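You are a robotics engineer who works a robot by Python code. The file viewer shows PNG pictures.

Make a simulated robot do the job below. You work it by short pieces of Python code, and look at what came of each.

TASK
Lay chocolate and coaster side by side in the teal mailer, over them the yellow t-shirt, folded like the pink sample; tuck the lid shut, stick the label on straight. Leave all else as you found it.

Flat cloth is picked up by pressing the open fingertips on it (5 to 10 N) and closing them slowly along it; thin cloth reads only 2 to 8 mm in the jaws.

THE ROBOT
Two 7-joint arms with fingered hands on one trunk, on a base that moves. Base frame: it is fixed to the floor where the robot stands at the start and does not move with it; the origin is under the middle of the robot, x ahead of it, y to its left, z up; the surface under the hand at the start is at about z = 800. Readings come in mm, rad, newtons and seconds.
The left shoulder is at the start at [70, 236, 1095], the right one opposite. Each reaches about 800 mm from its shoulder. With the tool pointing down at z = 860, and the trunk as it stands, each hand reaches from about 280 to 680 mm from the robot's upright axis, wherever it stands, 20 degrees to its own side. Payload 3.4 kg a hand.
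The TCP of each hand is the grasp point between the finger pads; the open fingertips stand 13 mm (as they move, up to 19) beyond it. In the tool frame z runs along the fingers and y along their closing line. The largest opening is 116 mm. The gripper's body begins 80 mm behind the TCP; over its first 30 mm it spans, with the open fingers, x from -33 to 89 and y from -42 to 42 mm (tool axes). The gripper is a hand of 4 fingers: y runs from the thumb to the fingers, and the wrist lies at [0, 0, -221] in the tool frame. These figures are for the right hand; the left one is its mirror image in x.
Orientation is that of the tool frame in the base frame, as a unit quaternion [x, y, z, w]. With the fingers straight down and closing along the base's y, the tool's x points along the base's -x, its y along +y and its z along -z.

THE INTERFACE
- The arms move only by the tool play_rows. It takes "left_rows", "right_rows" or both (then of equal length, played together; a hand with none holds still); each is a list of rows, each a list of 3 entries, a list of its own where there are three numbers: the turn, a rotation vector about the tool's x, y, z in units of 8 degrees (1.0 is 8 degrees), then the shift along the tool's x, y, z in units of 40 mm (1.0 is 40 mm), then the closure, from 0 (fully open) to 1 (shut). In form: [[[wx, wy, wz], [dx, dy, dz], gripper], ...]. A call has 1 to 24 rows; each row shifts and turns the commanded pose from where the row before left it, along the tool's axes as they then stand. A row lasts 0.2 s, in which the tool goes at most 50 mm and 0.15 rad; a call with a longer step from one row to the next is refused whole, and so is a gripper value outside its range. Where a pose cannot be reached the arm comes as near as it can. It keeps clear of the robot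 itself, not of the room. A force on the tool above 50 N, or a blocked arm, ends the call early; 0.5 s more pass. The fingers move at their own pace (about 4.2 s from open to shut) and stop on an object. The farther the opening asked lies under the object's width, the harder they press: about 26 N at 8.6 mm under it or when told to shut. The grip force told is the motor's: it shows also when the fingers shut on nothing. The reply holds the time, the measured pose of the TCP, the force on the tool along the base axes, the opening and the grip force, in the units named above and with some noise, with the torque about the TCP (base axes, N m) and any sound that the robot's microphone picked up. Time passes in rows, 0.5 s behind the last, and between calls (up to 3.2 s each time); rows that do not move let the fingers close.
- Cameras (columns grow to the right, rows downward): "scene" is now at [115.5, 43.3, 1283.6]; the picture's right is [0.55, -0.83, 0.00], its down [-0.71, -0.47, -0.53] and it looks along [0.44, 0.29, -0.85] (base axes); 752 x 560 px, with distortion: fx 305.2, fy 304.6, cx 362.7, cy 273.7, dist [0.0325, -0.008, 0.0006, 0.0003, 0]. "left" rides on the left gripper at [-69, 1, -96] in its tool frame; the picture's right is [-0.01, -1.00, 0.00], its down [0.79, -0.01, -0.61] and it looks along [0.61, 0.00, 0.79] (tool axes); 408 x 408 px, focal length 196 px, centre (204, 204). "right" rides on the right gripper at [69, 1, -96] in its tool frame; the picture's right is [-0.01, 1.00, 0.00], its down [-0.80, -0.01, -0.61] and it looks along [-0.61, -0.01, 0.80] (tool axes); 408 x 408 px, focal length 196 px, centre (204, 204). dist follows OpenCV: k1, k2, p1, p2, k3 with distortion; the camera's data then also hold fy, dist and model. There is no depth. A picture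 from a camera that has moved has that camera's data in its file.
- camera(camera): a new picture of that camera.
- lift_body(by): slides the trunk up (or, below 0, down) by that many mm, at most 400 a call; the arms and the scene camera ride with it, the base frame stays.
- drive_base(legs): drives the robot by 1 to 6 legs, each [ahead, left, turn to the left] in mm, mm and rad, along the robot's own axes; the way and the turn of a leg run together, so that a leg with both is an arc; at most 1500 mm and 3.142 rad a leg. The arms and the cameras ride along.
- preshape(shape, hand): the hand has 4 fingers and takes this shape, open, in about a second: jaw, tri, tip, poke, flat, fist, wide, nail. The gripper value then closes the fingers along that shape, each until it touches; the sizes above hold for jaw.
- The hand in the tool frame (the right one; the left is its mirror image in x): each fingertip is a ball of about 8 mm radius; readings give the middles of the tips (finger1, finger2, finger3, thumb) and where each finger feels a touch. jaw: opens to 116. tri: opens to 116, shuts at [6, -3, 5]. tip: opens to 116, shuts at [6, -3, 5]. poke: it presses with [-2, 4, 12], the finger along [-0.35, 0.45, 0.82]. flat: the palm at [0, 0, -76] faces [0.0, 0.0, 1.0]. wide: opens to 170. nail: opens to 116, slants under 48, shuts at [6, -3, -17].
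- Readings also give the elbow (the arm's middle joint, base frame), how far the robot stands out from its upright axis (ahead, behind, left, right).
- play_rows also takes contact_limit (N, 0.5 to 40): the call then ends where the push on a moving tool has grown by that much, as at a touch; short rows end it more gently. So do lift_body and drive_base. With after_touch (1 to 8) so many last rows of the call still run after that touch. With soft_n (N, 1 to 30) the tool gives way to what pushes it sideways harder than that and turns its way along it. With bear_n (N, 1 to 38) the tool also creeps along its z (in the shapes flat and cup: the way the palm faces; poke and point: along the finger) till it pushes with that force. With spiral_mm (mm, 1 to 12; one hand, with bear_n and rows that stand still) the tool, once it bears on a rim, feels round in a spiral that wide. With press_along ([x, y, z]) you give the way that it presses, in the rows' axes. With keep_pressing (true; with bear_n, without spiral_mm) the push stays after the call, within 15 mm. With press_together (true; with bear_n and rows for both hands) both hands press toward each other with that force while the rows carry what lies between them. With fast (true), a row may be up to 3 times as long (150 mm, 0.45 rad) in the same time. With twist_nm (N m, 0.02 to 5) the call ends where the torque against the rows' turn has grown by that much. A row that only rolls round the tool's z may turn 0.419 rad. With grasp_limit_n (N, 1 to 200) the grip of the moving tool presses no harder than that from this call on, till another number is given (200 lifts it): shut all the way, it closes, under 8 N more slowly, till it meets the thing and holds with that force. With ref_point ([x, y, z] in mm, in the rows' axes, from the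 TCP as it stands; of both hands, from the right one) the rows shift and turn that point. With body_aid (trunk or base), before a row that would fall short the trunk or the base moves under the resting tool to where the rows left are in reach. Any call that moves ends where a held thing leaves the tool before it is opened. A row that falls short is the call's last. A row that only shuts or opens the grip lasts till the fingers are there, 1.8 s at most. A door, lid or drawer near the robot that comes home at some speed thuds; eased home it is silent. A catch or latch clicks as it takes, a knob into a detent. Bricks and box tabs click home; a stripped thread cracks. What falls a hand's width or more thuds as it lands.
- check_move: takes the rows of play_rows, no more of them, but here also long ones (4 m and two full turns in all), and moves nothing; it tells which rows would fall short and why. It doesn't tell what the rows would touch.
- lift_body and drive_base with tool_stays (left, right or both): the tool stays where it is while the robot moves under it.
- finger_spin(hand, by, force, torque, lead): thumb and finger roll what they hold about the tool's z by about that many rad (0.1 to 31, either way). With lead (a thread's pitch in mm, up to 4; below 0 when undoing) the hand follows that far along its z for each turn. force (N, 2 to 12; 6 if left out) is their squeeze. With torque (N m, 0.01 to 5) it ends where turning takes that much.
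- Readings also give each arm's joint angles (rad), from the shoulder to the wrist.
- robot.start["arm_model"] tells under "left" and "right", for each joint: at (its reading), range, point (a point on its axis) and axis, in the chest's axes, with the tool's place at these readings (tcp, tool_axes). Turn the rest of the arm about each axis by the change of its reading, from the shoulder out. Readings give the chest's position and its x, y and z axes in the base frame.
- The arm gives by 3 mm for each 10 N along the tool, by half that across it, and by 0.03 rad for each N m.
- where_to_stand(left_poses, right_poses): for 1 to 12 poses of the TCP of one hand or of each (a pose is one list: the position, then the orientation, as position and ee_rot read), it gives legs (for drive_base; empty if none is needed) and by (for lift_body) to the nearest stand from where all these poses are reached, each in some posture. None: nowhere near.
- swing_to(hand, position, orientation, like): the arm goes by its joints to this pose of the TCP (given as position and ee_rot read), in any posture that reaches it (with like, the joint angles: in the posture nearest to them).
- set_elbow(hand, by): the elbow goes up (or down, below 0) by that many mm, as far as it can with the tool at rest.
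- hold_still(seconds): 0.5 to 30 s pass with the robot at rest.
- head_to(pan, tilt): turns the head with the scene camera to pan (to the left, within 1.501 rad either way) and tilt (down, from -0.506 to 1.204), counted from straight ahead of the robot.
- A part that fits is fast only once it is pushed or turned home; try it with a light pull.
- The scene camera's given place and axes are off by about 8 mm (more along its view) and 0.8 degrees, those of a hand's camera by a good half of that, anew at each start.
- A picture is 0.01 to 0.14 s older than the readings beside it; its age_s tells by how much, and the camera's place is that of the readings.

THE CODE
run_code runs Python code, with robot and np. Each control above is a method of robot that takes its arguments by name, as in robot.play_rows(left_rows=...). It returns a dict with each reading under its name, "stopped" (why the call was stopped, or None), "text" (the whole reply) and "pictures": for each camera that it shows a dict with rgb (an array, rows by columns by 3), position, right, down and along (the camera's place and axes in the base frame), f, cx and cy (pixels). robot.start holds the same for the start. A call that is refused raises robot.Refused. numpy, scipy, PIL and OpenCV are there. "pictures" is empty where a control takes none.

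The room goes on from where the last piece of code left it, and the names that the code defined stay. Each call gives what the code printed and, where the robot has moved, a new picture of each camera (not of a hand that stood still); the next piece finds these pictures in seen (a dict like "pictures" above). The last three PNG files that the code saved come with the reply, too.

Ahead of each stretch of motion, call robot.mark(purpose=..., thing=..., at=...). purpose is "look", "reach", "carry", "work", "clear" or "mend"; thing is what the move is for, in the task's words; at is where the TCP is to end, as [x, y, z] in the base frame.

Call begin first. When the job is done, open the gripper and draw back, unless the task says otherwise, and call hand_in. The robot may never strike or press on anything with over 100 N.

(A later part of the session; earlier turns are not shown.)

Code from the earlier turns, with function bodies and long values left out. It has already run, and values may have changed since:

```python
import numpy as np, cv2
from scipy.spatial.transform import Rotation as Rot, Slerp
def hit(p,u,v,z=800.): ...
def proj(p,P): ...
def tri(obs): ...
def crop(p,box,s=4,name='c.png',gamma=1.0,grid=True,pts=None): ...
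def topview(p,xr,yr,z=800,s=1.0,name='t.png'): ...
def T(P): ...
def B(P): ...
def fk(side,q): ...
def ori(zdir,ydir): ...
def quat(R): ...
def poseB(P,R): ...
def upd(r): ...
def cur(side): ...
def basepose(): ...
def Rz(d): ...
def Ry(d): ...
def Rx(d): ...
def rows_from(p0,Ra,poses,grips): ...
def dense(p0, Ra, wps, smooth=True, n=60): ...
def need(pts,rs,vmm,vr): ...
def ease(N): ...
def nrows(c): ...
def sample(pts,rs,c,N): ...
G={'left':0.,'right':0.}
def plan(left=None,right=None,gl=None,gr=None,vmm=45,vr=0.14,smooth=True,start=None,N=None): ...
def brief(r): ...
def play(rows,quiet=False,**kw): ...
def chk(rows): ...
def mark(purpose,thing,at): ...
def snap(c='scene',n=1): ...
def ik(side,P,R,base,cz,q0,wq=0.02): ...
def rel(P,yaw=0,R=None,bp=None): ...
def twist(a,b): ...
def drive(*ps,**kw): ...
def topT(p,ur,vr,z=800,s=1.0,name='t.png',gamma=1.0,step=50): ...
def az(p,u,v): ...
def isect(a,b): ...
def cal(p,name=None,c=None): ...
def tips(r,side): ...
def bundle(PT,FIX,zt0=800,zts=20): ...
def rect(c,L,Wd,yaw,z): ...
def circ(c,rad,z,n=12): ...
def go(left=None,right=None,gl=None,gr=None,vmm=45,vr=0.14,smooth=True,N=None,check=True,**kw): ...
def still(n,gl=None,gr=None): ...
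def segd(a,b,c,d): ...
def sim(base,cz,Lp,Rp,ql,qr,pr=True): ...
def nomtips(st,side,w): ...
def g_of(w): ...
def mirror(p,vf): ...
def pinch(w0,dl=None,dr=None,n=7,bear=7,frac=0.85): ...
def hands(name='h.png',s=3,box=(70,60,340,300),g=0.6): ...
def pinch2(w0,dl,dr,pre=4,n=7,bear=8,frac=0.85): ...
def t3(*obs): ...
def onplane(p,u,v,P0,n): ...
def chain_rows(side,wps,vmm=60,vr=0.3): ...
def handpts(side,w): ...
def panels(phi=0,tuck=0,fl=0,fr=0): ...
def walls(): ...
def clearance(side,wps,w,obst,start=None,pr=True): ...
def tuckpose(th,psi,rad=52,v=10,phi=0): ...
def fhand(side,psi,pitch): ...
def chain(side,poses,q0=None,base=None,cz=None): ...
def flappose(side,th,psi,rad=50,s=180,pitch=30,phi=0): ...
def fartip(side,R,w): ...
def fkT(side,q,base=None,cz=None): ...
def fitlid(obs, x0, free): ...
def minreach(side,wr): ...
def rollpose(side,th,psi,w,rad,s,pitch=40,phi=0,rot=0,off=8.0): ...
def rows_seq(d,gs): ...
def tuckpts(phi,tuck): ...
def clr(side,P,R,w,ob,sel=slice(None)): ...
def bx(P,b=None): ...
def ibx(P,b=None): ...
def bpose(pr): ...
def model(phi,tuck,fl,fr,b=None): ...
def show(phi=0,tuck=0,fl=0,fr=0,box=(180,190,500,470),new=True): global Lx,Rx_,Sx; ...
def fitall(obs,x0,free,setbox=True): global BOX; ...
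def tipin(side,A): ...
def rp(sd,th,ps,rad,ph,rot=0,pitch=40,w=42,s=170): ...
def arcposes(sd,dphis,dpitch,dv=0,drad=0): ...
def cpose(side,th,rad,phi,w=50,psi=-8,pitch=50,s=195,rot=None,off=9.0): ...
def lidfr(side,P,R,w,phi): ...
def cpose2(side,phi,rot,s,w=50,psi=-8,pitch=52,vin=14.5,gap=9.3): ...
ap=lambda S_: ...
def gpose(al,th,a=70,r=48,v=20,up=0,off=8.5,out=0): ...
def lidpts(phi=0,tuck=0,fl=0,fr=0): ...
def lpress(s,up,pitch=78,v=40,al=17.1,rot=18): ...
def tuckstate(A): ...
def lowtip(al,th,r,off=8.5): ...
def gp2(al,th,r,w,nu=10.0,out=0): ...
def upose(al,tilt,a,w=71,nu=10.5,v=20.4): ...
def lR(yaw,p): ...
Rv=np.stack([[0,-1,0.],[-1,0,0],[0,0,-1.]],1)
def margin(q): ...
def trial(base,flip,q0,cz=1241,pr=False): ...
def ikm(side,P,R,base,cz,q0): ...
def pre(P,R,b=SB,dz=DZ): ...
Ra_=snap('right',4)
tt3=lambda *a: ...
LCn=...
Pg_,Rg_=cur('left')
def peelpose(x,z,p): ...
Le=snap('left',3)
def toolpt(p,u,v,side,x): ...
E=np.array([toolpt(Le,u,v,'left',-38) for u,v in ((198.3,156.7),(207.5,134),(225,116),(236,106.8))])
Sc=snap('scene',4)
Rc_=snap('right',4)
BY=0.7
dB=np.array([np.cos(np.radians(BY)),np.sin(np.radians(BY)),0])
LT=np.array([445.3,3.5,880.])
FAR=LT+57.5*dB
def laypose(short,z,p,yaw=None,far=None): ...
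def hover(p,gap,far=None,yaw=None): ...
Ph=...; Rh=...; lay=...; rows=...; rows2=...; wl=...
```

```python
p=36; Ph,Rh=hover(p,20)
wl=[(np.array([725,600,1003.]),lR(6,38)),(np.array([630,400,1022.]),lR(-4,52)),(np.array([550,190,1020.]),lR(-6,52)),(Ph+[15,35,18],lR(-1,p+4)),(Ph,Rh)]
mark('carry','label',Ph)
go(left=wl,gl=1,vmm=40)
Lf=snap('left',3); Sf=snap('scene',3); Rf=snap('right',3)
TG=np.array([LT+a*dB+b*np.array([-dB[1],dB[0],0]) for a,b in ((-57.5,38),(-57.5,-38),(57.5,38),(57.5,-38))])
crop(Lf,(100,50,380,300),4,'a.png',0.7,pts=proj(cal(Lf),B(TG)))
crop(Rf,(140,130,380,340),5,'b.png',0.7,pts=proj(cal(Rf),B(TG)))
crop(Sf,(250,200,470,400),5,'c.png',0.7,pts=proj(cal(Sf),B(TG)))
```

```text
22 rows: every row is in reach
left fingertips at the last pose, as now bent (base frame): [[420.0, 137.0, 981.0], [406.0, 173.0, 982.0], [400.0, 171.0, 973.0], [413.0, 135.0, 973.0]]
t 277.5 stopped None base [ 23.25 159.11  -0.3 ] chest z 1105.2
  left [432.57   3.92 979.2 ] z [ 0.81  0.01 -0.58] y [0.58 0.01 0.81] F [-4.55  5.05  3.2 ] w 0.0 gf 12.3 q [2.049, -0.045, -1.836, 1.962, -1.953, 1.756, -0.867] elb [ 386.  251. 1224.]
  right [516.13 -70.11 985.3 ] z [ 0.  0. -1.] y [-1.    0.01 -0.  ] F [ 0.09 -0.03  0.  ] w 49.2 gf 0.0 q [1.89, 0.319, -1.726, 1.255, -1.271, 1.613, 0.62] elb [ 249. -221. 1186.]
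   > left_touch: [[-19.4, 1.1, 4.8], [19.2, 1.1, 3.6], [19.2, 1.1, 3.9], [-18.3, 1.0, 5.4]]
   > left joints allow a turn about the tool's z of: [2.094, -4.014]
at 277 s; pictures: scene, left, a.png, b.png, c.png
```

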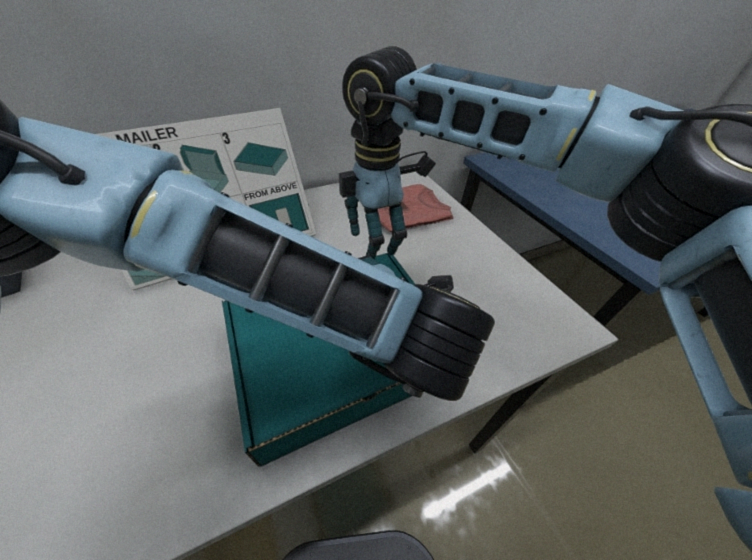

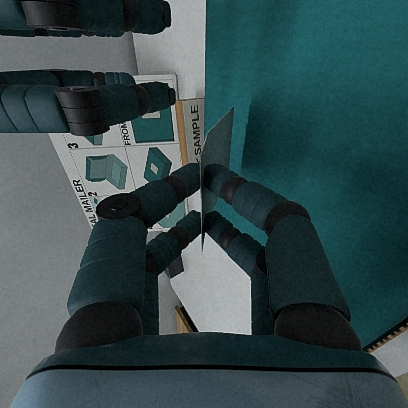

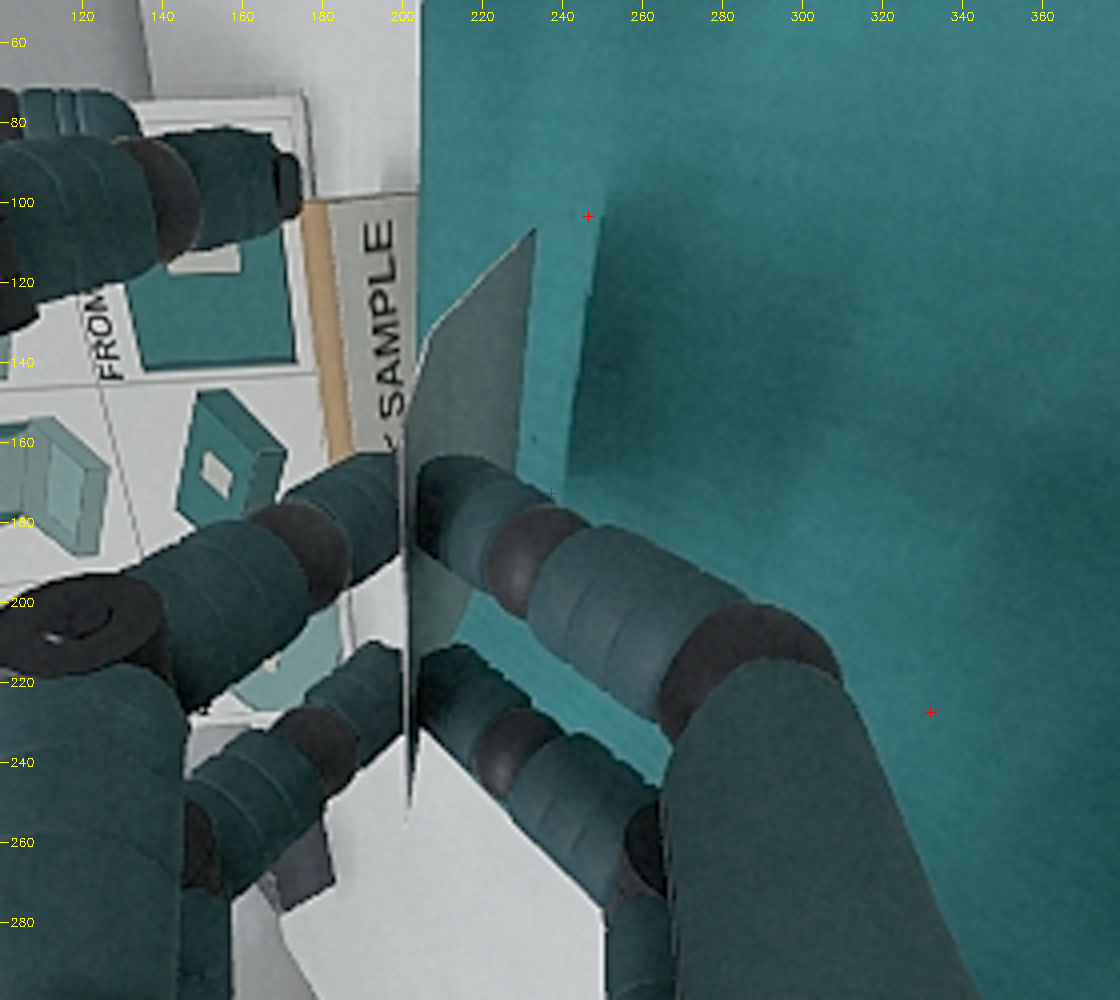

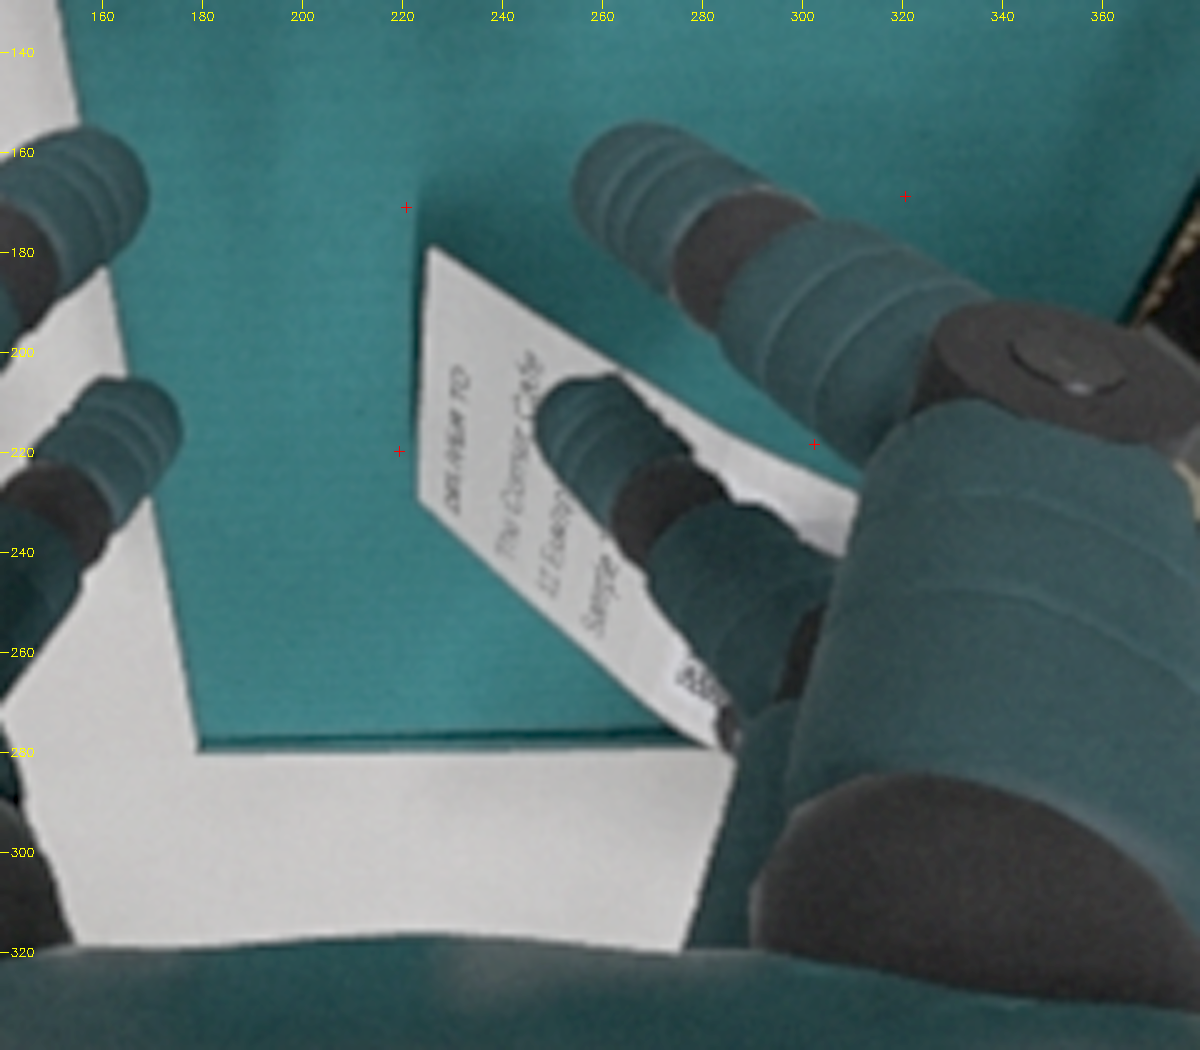

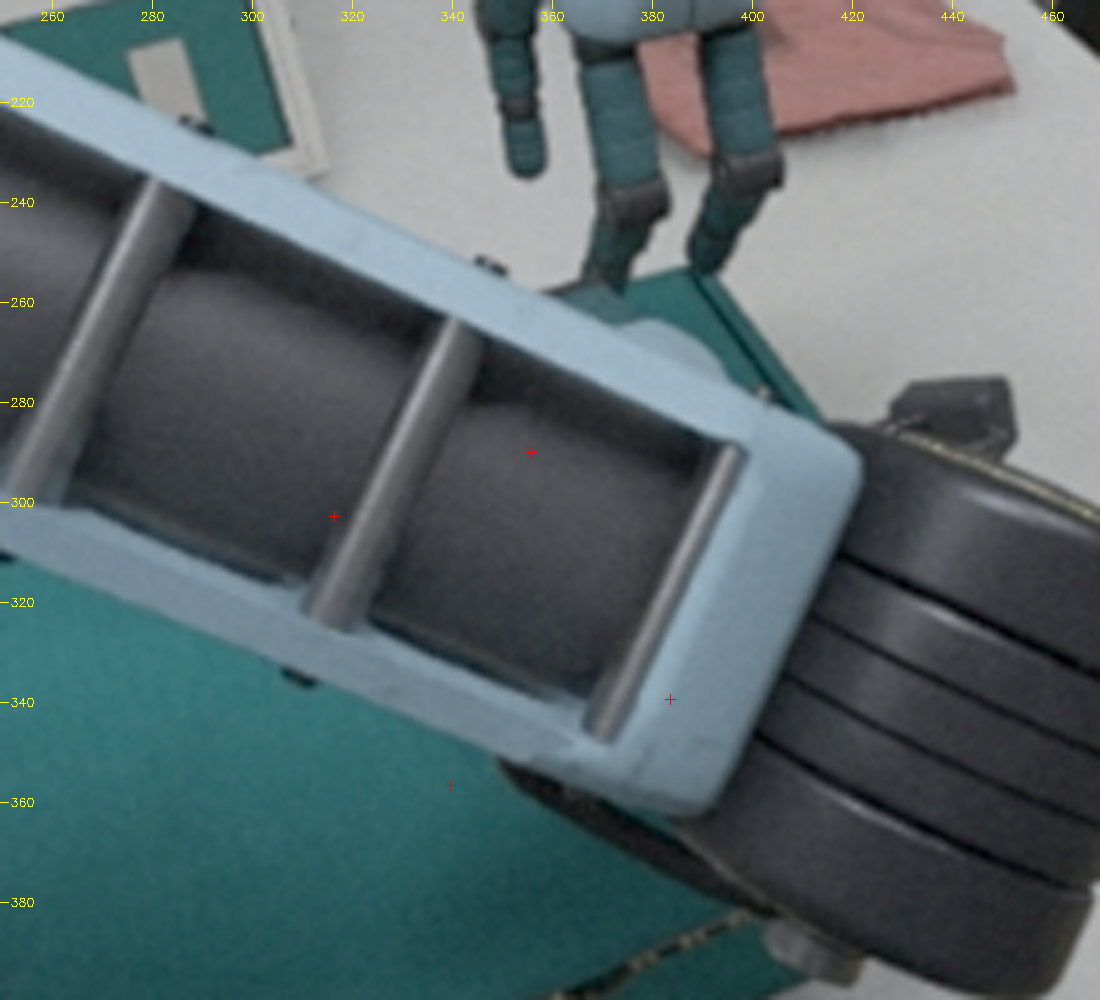

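```python
FRc,err=t3((Lf,233.5,106),(Rf,225.3,178.3)); print(FRc,err)
for z in (FRc[2]-2,FRc[2],FRc[2]+2):
    a=T(hit(cal(Rf),225.3,178.3,z)); b=T(hit(cal(Rf),223,229.3,z)); print(z,a,b,np.linalg.norm(a-b),np.degrees(np.arctan2(-(b-a)[0],(b-a)[1])),(a+b)/2,FAR)
print([toolpt(Lf,u,v,'left',-38) for u,v in ((200,156),(207.5,132.5),(233.5,106))],toolpt(Lf,201.3,256.5,'left',38))
pl,Rl=cur('left'); print((FRc-pl)@Rl,Rl)
a=T(hit(cal(Rf),179,280,880)); print(a)
```

```text
[499.75 -34.71 899.91] [0.7 0.7]
897.9101754661931 [499.4  -34.4  897.91] [498.55  43.09 897.91] 77.49569045636899 0.6308347726291503 [498.97   4.35 897.91] [502.8   4.2 880. ]
899.9101754661931 [499.62 -35.55 899.91] [498.78  41.11 899.91] 76.66515578992308 0.6308347726291544 [499.2    2.78 899.91] [502.8   4.2 880. ]
901.9101754661931 [499.84 -36.69 901.91] [499.01  39.14 901.91] 75.83462112347736 0.6308347726291998 [499.43   1.22 901.91] [502.8   4.2 880. ]
[array([-38.  ,   2.89, -11.63]), array([-38.  ,  -0.76,  23.15]), array([-38.  , -25.33, 102.67])] [38.    1.77 -9.86]
[-39.03 -25.44 100.61] [[-0.01  0.58  0.81]
 [ 1.    0.01  0.01]
 [-0.    0.81 -0.58]]
[572.96 192.13 880.  ]
at 277 s; pictures: none, as the robot has not moved
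```

```python
FAR=np.array([502.8,4.6,881.])
wl=[(np.array([436.2,4.8,966.]),lR(BY,36)),(np.array([435.5,4.8,958.5]),lR(BY,36)),laypose(23,58,38),laypose(12.5,40,42)]
print([w[0] for w in wl])
mark('carry','label',wl[-1][0])
go(left=wl,gl=1,vmm=8,contact_limit=6)
def lablook():
    global Lf,Rf,Sf
    Lf=snap('left',3); Rf=snap('right',3)
    crop(Lf,(100,50,380,300),4,'a.png',0.7,pts=proj(cal(Lf),B(TG)))
    crop(Rf,(140,130,380,340),5,'b.png',0.7,pts=proj(cal(Rf),B(TG)))
lablook()
```

```text
[array([436.2,   4.8, 966. ]), array([435.5,   4.8, 958.5]), array([422.92,   3.62, 941.65]), array([412.61,   3.5 , 923.88])]
10 rows: every row is in reach
left fingertips at the last pose, as now bent (base frame): [[401.0, 130.0, 925.0], [387.0, 166.0, 926.0], [380.0, 163.0, 917.0], [394.0, 128.0, 917.0]]
t 281.4 stopped None base [ 23.25 159.11  -0.3 ] chest z 1105.2
  left [413.03   4.31 922.9 ] z [ 0.74  0.01 -0.67] y [0.67 0.   0.74] F [-3.36  3.35  3.7 ] w 0.0 gf 11.9 q [1.946, -0.075, -1.883, 1.96, -1.957, 1.698, -0.803] elb [ 393.  241. 1196.]
  right [516.19 -70.24 985.2 ] z [ 0.  0. -1.] y [-1.    0.01 -0.  ] F [ 0.09 -0.03  0.1 ] w 49.2 gf 0.1 q [1.89, 0.321, -1.726, 1.255, -1.271, 1.613, 0.62] elb [ 249. -221. 1186.]
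   > left_touch: [[-18.7, 2.0, 4.8], [19.0, 0.8, 4.2], [18.6, 1.0, 4.1], [-18.5, 1.2, 5.4]]
   > left joints allow a turn about the tool's z of: [2.269, -4.014]
at 281 s; pictures: scene, left, a.png, b.png
```

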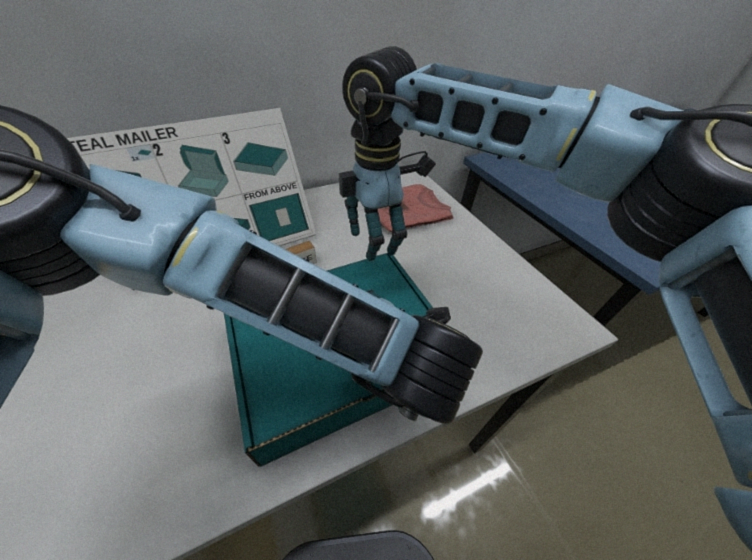

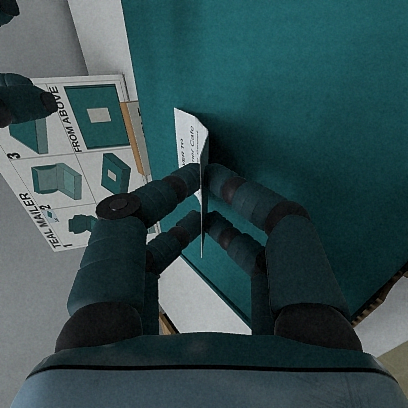

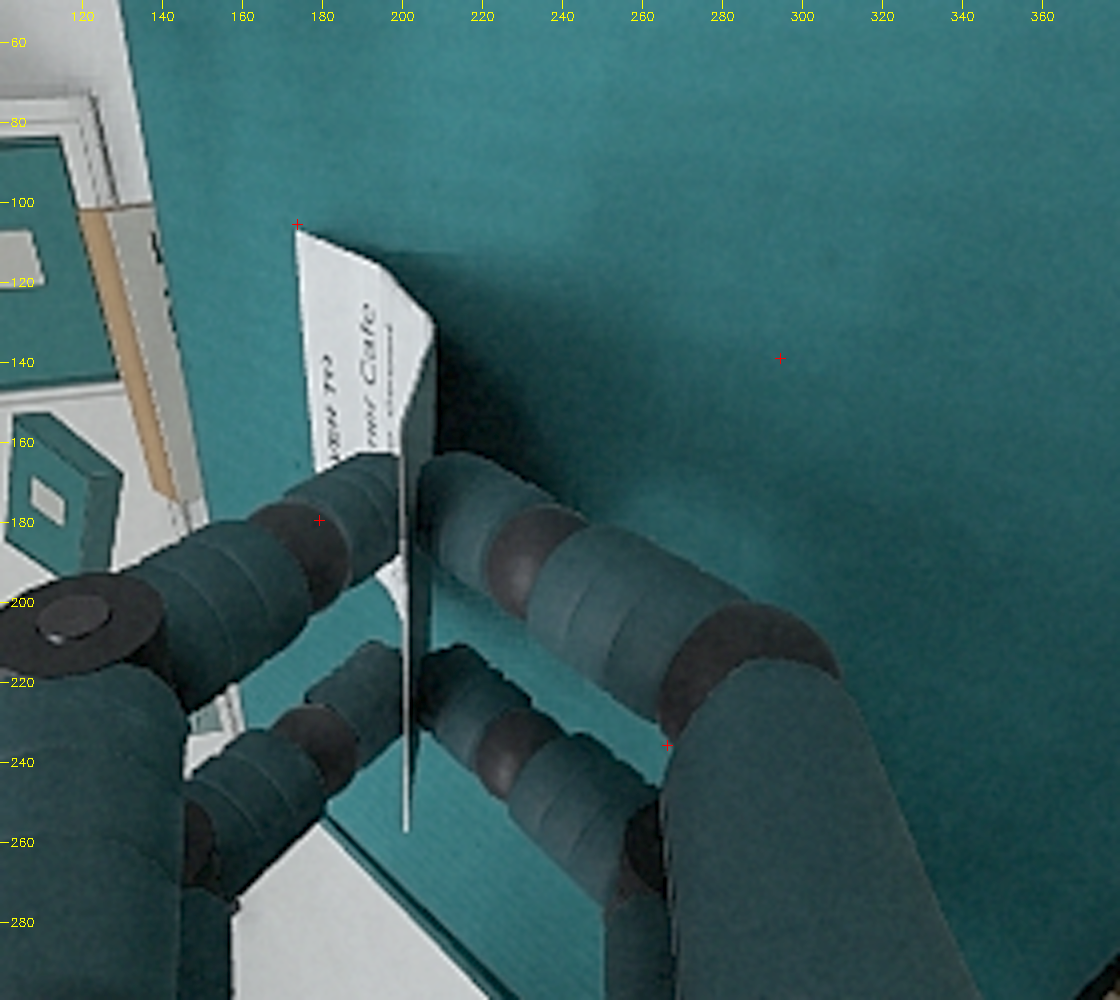

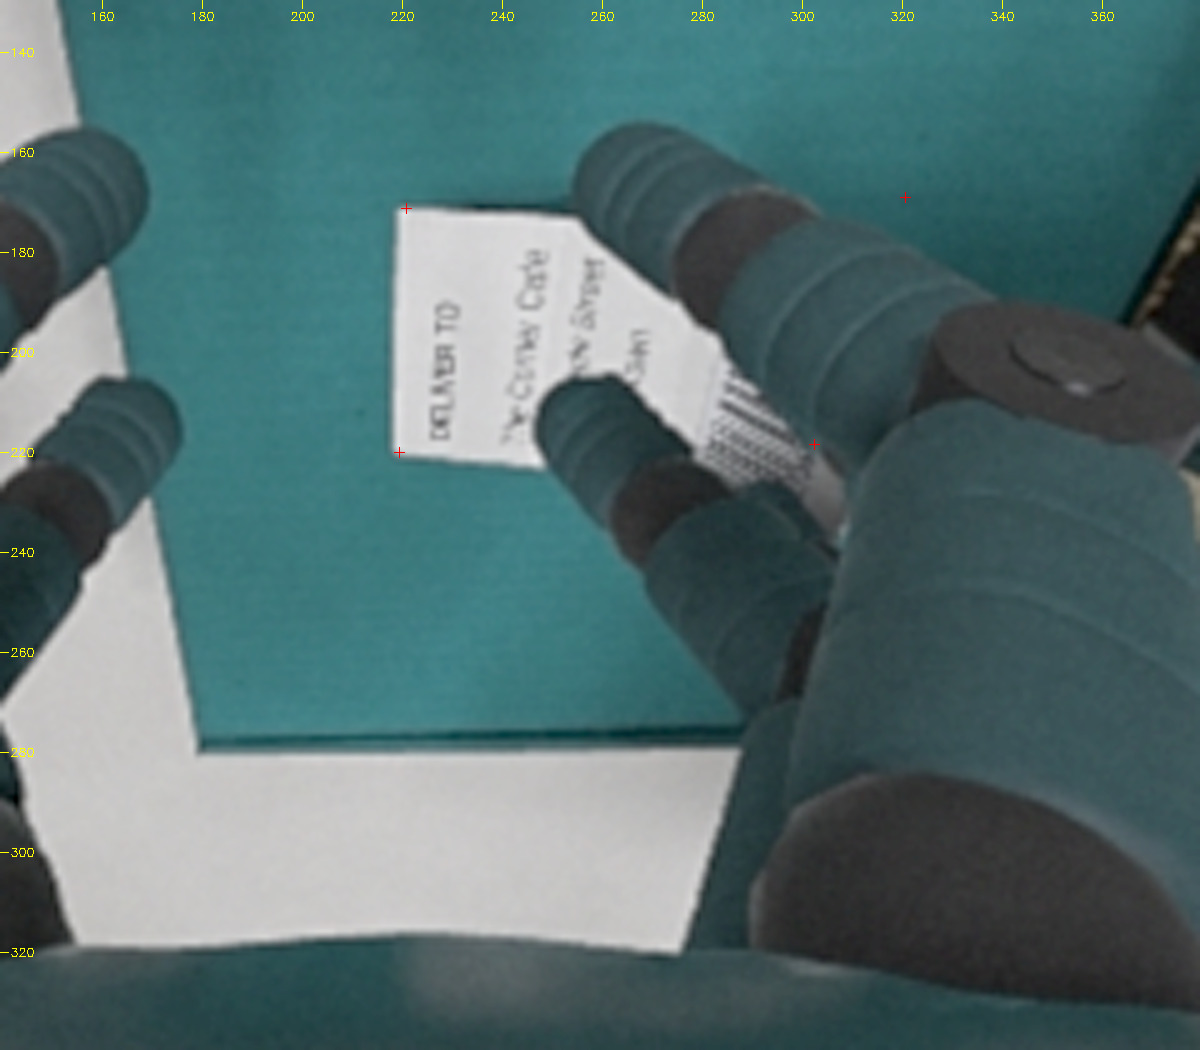

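```python
FAR=np.array([503.8,5.2,881.])
Rv2=Rz(BY)@Rv
wl=[laypose(8,30,43),laypose(5.5,22,44)]
wr=[(np.array([519,-14,935.]),Rv2),(np.array([519.5,4.5,899.]),Rv2)]
mark('carry','label',wl[-1][0])
go(left=wl,right=wr,gl=1,gr=g_of(50),vmm=22,quiet=True)
mark('work','label',[519.5,4.5,894])
play(still(6,gr=G['right']),bear_n=12,keep_pressing=True)
Lf=snap('left',3); Rf=snap('right',3)
crop(Lf,(60,20,380,300),4,'a.png',0.7,pts=proj(cal(Lf),B(TG)))
crop(Rf,(100,80,408,340),4,'b.png',0.7,pts=proj(cal(Rf),B(TG)))
```

```text
7 rows: every row is in reach
left fingertips at the last pose, as now bent (base frame): [[396.0, 128.0, 908.0], [382.0, 163.0, 908.0], [375.0, 161.0, 900.0], [388.0, 125.0, 901.0]]
right fingertips at the last pose, as now bent (base frame): [[463.0, 154.0, 894.0], [451.0, 189.0, 894.0], [511.0, 212.0, 894.0], [525.0, 177.0, 894.0]]
t 285.9 stopped None base [ 23.25 159.11  -0.3 ] chest z 1105.3
  left [406.59   4.73 907.2 ] z [ 0.72  0.01 -0.69] y [0.69 0.01 0.72] F [-3.92  2.7   2.9 ] w 0.0 gf 12.4 q [1.915, -0.087, -1.902, 1.957, -1.967, 1.679, -0.775] elb [ 394.  238. 1188.]
  right [520.62   5.91 893.7 ] z [ 0.01  0.   -1.  ] y [-1.   -0.01 -0.01] F [-0.04 -0.41 10.9 ] w 50.2 gf 0.0 q [1.74, 0.143, -1.784, 1.232, -1.354, 1.445, 0.744] elb [ 277. -179. 1146.]
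   > left_mean force: [-4.23, 1.54, 2.93]
   > left_touch: [[-19.1, 0.9, 3.8], [18.4, 0.9, 3.9], [19.2, 1.8, 3.9], [-18.4, 0.9, 3.1]]
   > right_mean force: [0.11, -0.72, 8.38]
   > right_still pressing with: 12
   > right_touch: [[16.9, 36.6, 13.3], [-18.8, 36.1, 13.8], [-18.7, -36.1, 13.4], [18.6, -35.8, 13.4]]
   > right joints allow a turn about the tool's z of: [2.269, -3.665]
at 286 s; pictures: scene, right, left, a.png, b.png
```

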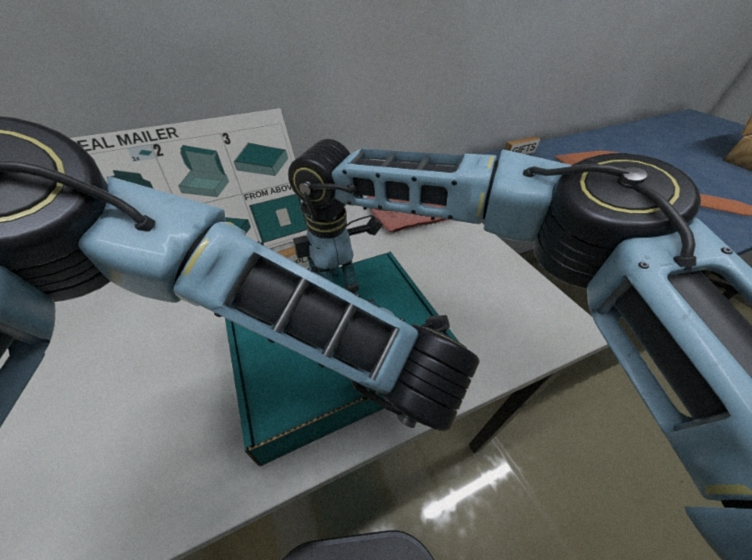

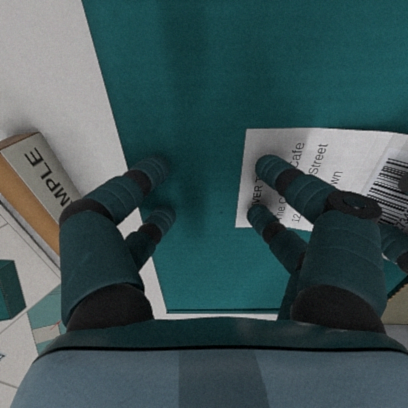

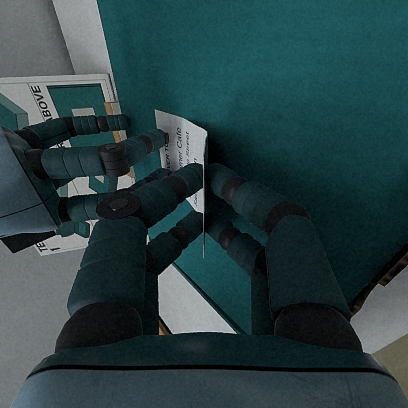

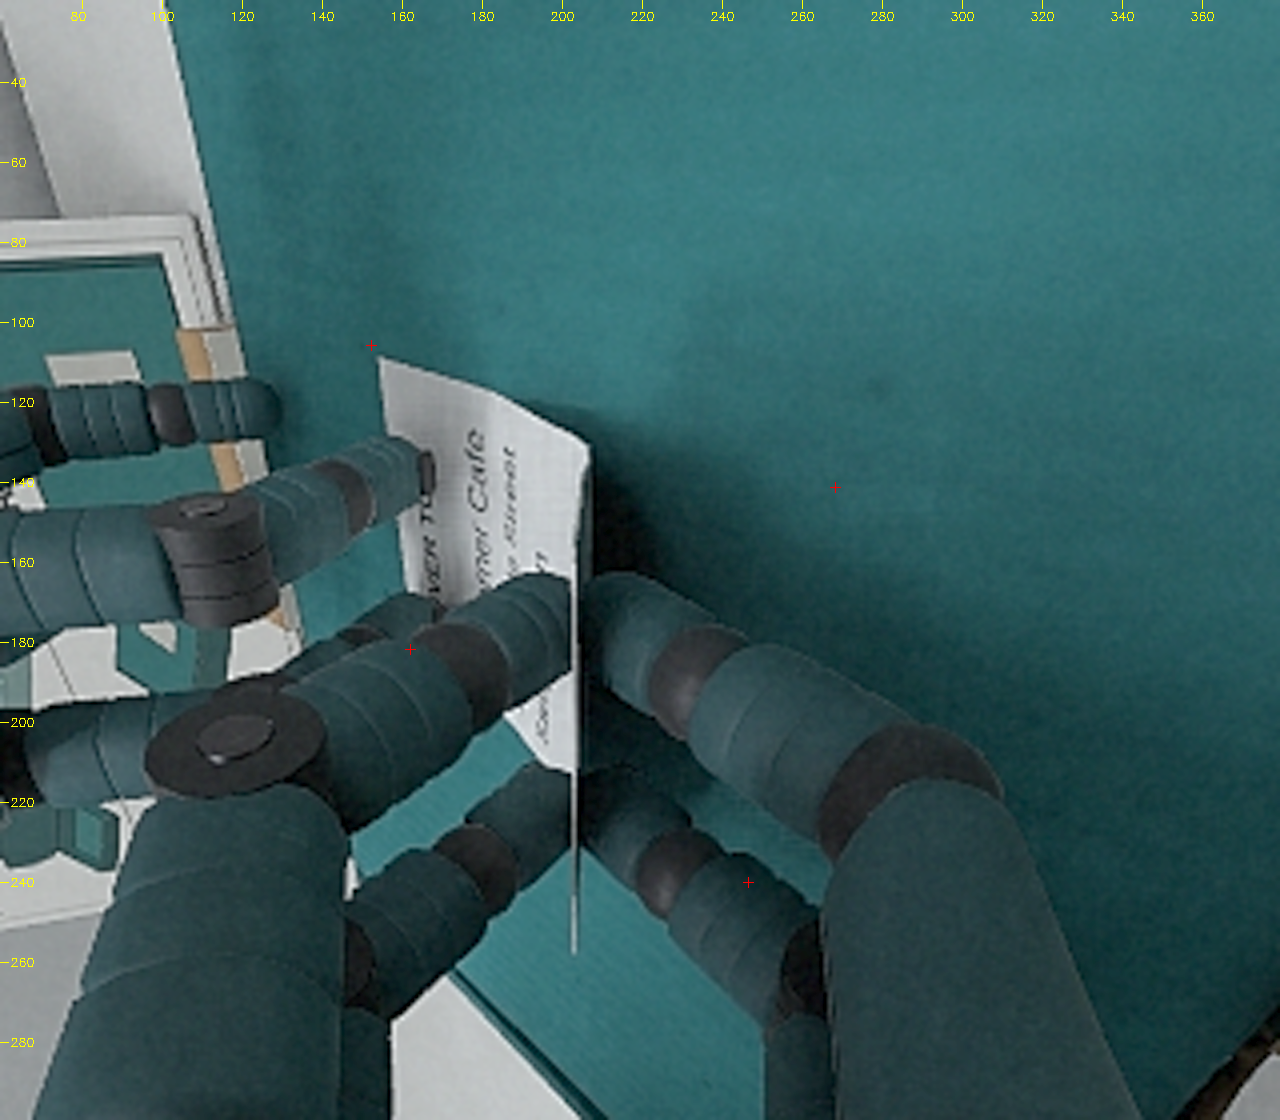

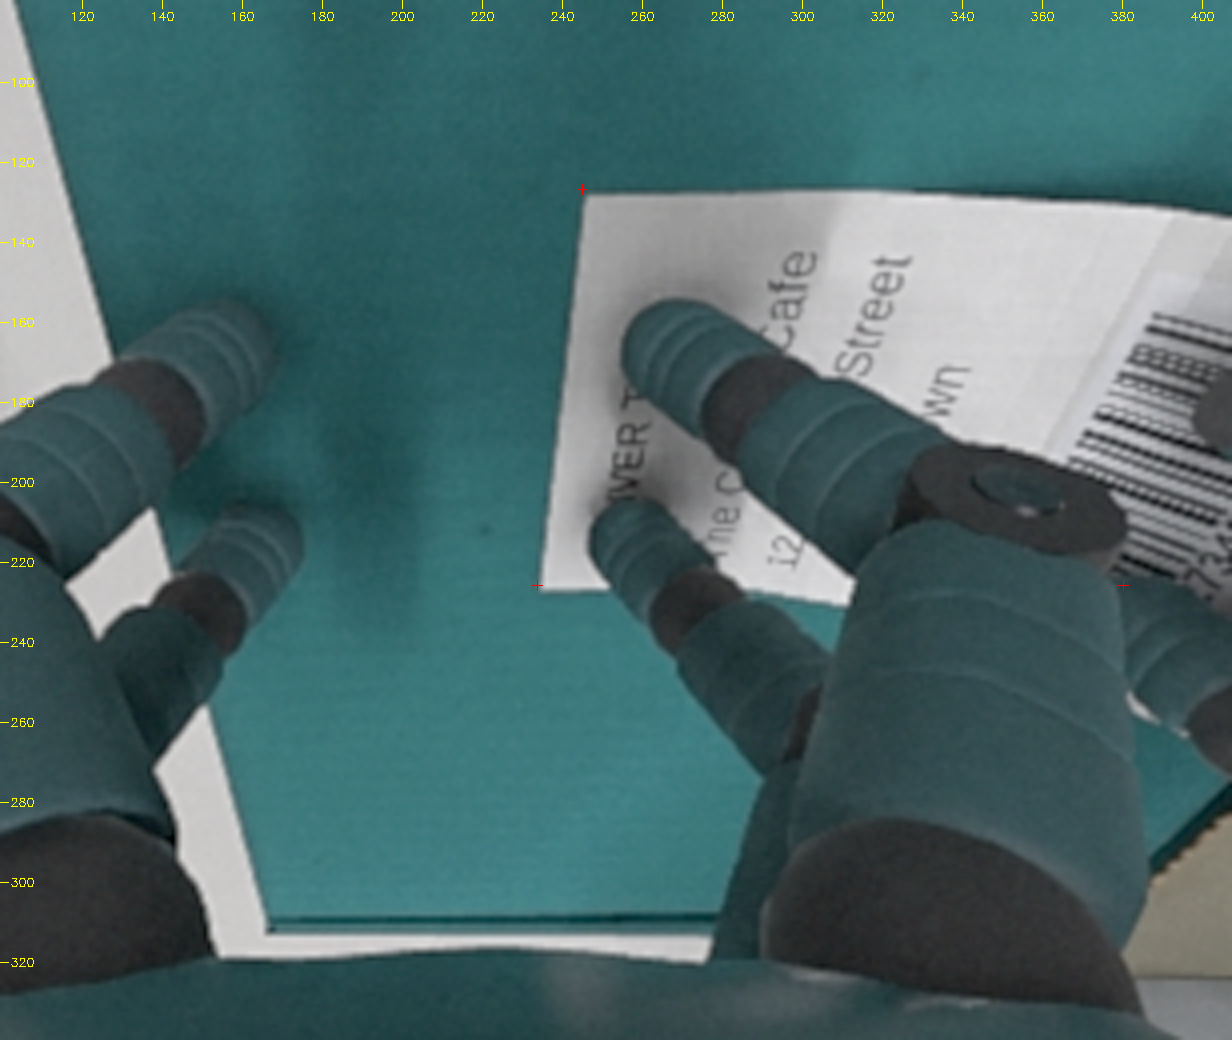

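```python
pl,Rl=cur('left')
Rrest=lR(-12,68); Prest=np.array([470,380,1030.])
w1=[(pl-34*Rl[:,2]+[0,0,3],Rl)]
w2=[(np.array([385,30,975.]),lR(0,54)),(np.array([450,190,1020.]),lR(-8,66)),(Prest,Rrest)]
print(minreach('left',w1+w2)); chain('left',w1+w2)
r0=rows_from(pl,Rl,[(pl+[0,0,1.5],Rl),(pl+[0,0,3],Rl),(pl+[0,0,3]-6*Rl[:,2],Rl)],[g_of(18)]*3)
r1=plan(left=w1+w2,gl=[g_of(18),g_of(30),0,0,0],start={'left':(pl+[0,0,3]-6*Rl[:,2],Rl)},vmm=32)['left_rows']
rows={'left_rows':r0+r1}; print([round(np.linalg.norm(x[1])*40) for x in rows['left_rows']]); c=chk(rows)
```

```text
292.6951249564356
left [382.   4. 934.] [ 1.95 -0.1  -1.83  1.98 -1.9   1.73 -0.78] 0.0 0.0 elb [ 383.  236. 1199.]
left [385.  30. 975.] [ 1.97  0.12 -1.67  2.05 -1.74  1.72 -0.95] 0.0 0.0 elb [ 401.  291. 1212.]
left [ 450.  190. 1020.] [ 1.99  0.93 -1.54  2.32 -1.56  1.66 -1.6 ] 0.0 0.0 elb [ 380.  504. 1183.]
left [ 470.  380. 1030.] [ 2.04  1.69 -1.5   2.39 -1.48  1.71 -2.36] 0.0 0.0 elb [ 235.  626. 1106.]
[1, 1, 6, 11, 22, 31, 31, 31, 31, 31, 31, 31, 31, 31, 31, 31, 31, 23, 11]
19 rows: every row is in reach
left fingertips at the last pose, as now bent (base frame): [[323.0, 500.0, 1028.0], [318.0, 537.0, 1028.0], [307.0, 536.0, 1024.0], [313.0, 498.0, 1024.0]]
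at 286 s; pictures: scene
```

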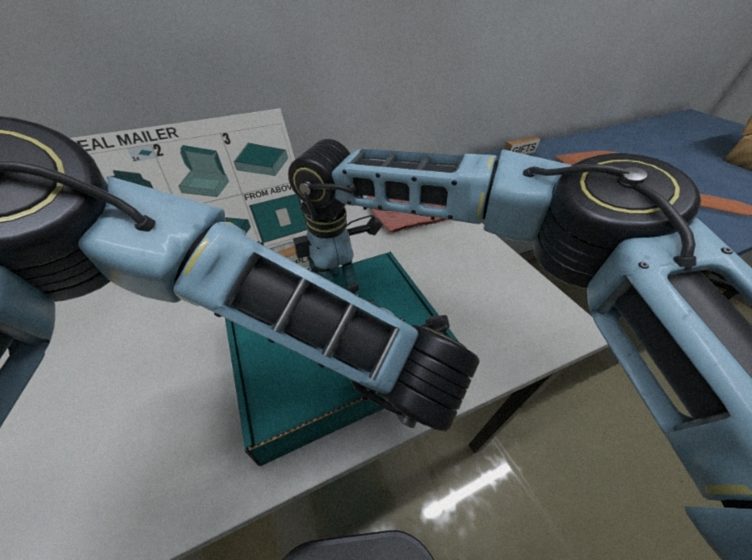

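```python
r0=rows_from(pl,Rl,[(pl+[0,0,1.5],Rl),(pl+[0,0,3],Rl),(pl+[0,0,3]-5*Rl[:,2],Rl),(pl+[0,0,3]-14*Rl[:,2],Rl),(pl+[0,0,3]-25*Rl[:,2],Rl),(pl+[0,0,3]-36*Rl[:,2],Rl)],[g_of(20)]*6)
mark('clear','label',pl+[0,0,3]-36*Rl[:,2])
play({'left_rows':r0})
Lf=snap('left',3); Rf=snap('right',3)
crop(Lf,(60,20,380,300),4,'a.png',0.7,pts=proj(cal(Lf),B(TG)))
crop(Rf,(100,80,408,340),4,'b.png',0.7,pts=proj(cal(Rf),B(TG)))
```

```text
t 288.1 stopped None base [ 23.25 159.11  -0.3 ] chest z 1105.3
  left [380.48   4.31 934.5 ] z [ 0.72  0.   -0.69] y [0.69 0.01 0.72] F [-3.61  3.54  2.8 ] w 15.5 gf 1.6 q [1.955, -0.108, -1.813, 1.988, -1.89, 1.751, -0.756] elb [ 387.  233. 1200.]
  right [520.54   6.26 893.7 ] z [ 0.02 -0.   -1.  ] y [-1.   -0.01 -0.02] F [-0.96 -0.61 12.2 ] w 49.6 gf 0.1 q [1.742, 0.145, -1.785, 1.243, -1.361, 1.44, 0.752] elb [ 277. -180. 1146.]
   > left_touch: [-, -, [18.9, -7.1, 4.0], [-19.4, -8.9, 4.1]]
   > right_still pressing with: 12
   > right_touch: [-, -, [-19.0, -37.4, 12.7], [18.9, -35.2, 13.9]]
   > left joints allow a turn about the tool's z of: [2.269, -3.84]
at 288 s; pictures: scene, left, a.png, b.png
```

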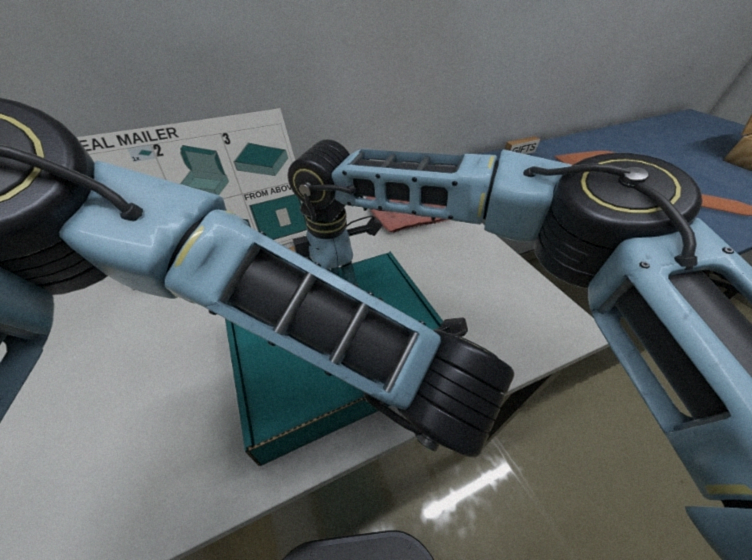

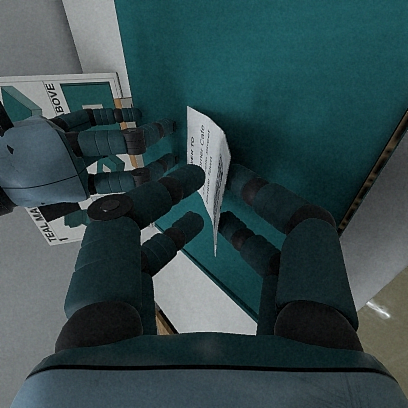

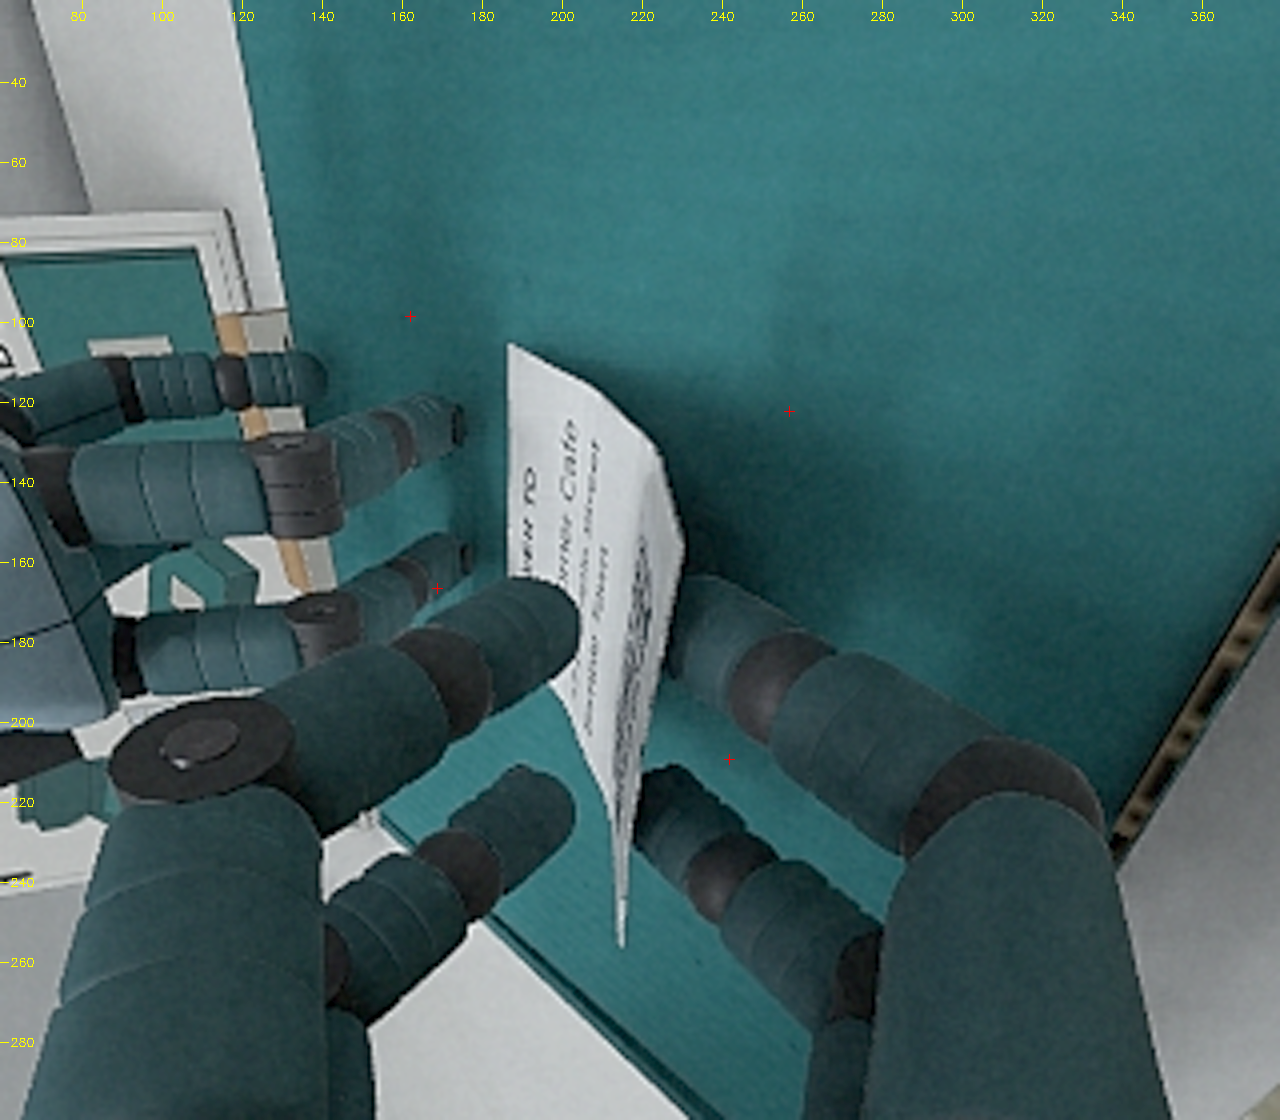

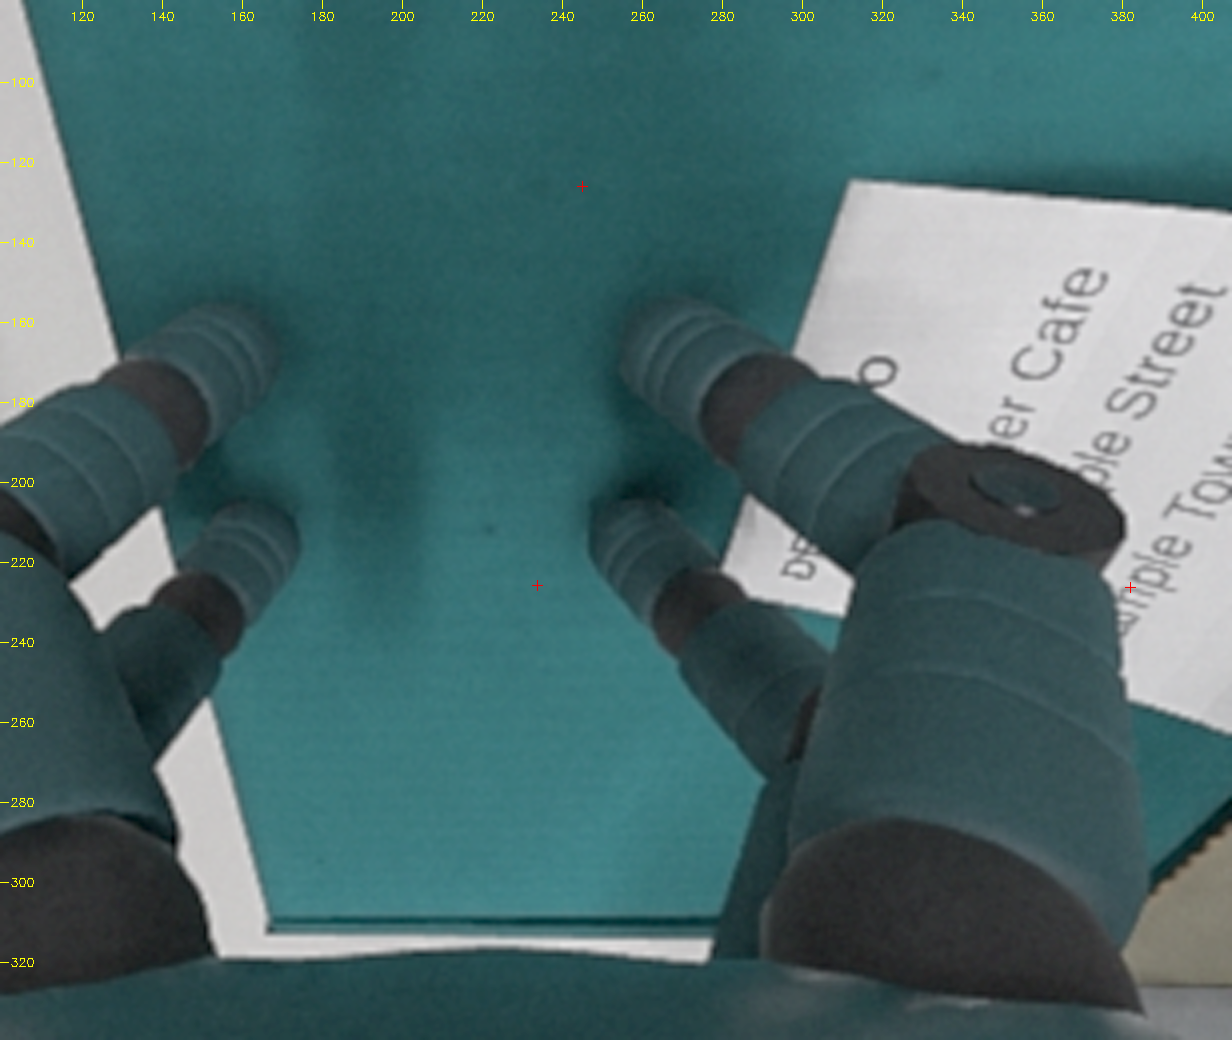

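```python
r=upd(robot.hold_still(seconds=0.5)); brief(r)
print(np.array(r['left_fingertips']),np.array(r['right_fingertips']))
Lf=snap('left',3); Rf=snap('right',3)
crop(Lf,(150,90,290,280),6,'a.png',0.6)
a=T(hit(cal(Rf),311.7,124.3,881)); print(a,t3((Lf,186.7,105),(Rf,311.7,124.3)))
print([toolpt(Lf,u,v,'left',-38) for u,v in ((230.5,158),(223.5,130),(207,115),(186.7,105))],toolpt(Lf,215,256,'left',38))
```

```text
t 288.6 stopped None base [ 23.25 159.11  -0.3 ] chest z 1105.3
  left [380.48   4.31 934.6 ] z [ 0.72  0.   -0.69] y [0.69 0.01 0.72] F [-3.83  3.52  2.9 ] w 19.0 gf 0.8 q [1.955, -0.108, -1.813, 1.988, -1.89, 1.751, -0.756] elb [ 387.  233. 1200.]
  right [520.41   6.2  893.8 ] z [ 0.01  0.   -1.  ] y [-1.   -0.01 -0.01] F [-0.97 -0.92 11.5 ] w 49.7 gf 0.1 q [1.742, 0.147, -1.784, 1.244, -1.36, 1.438, 0.752] elb [ 277. -180. 1146.]
   > left_mean force: [-4.65, 2.03, 2.7]
   > left_touch: [-, -, [19.2, -9.4, 3.9], [-19.3, -11.4, 3.4]]
   > right_mean force: [-0.49, -1.06, 11.83]
   > right_still pressing with: 12
   > right_touch: [-, -, [-18.0, -36.9, 13.4], [20.0, -36.8, 13.1]]
[[-19.2  12.2   3.4]
 [ 18.9  12.8   4.4]
 [ 19.2 -15.9   4.3]
 [-17.7 -17.9   4. ]] [[ 19.3  32.3   4.9]
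 [-19.   32.8   5.1]
 [-19.1 -32.2   5.5]
 [ 17.9 -33.2   5.4]]
[467.3  -35.27 881.  ] (array([465.84, -34.01, 878.26]), array([0.5, 0.5]))
[array([-38.  , -11.12, -13.22]), array([-38.  , -10.91,  28.68]), array([-38.  ,  -0.72,  66.47]), array([-38.  ,  18.  , 103.17])] [38.   -7.99 -8.99]
at 289 s; pictures: scene, left, a.png
```

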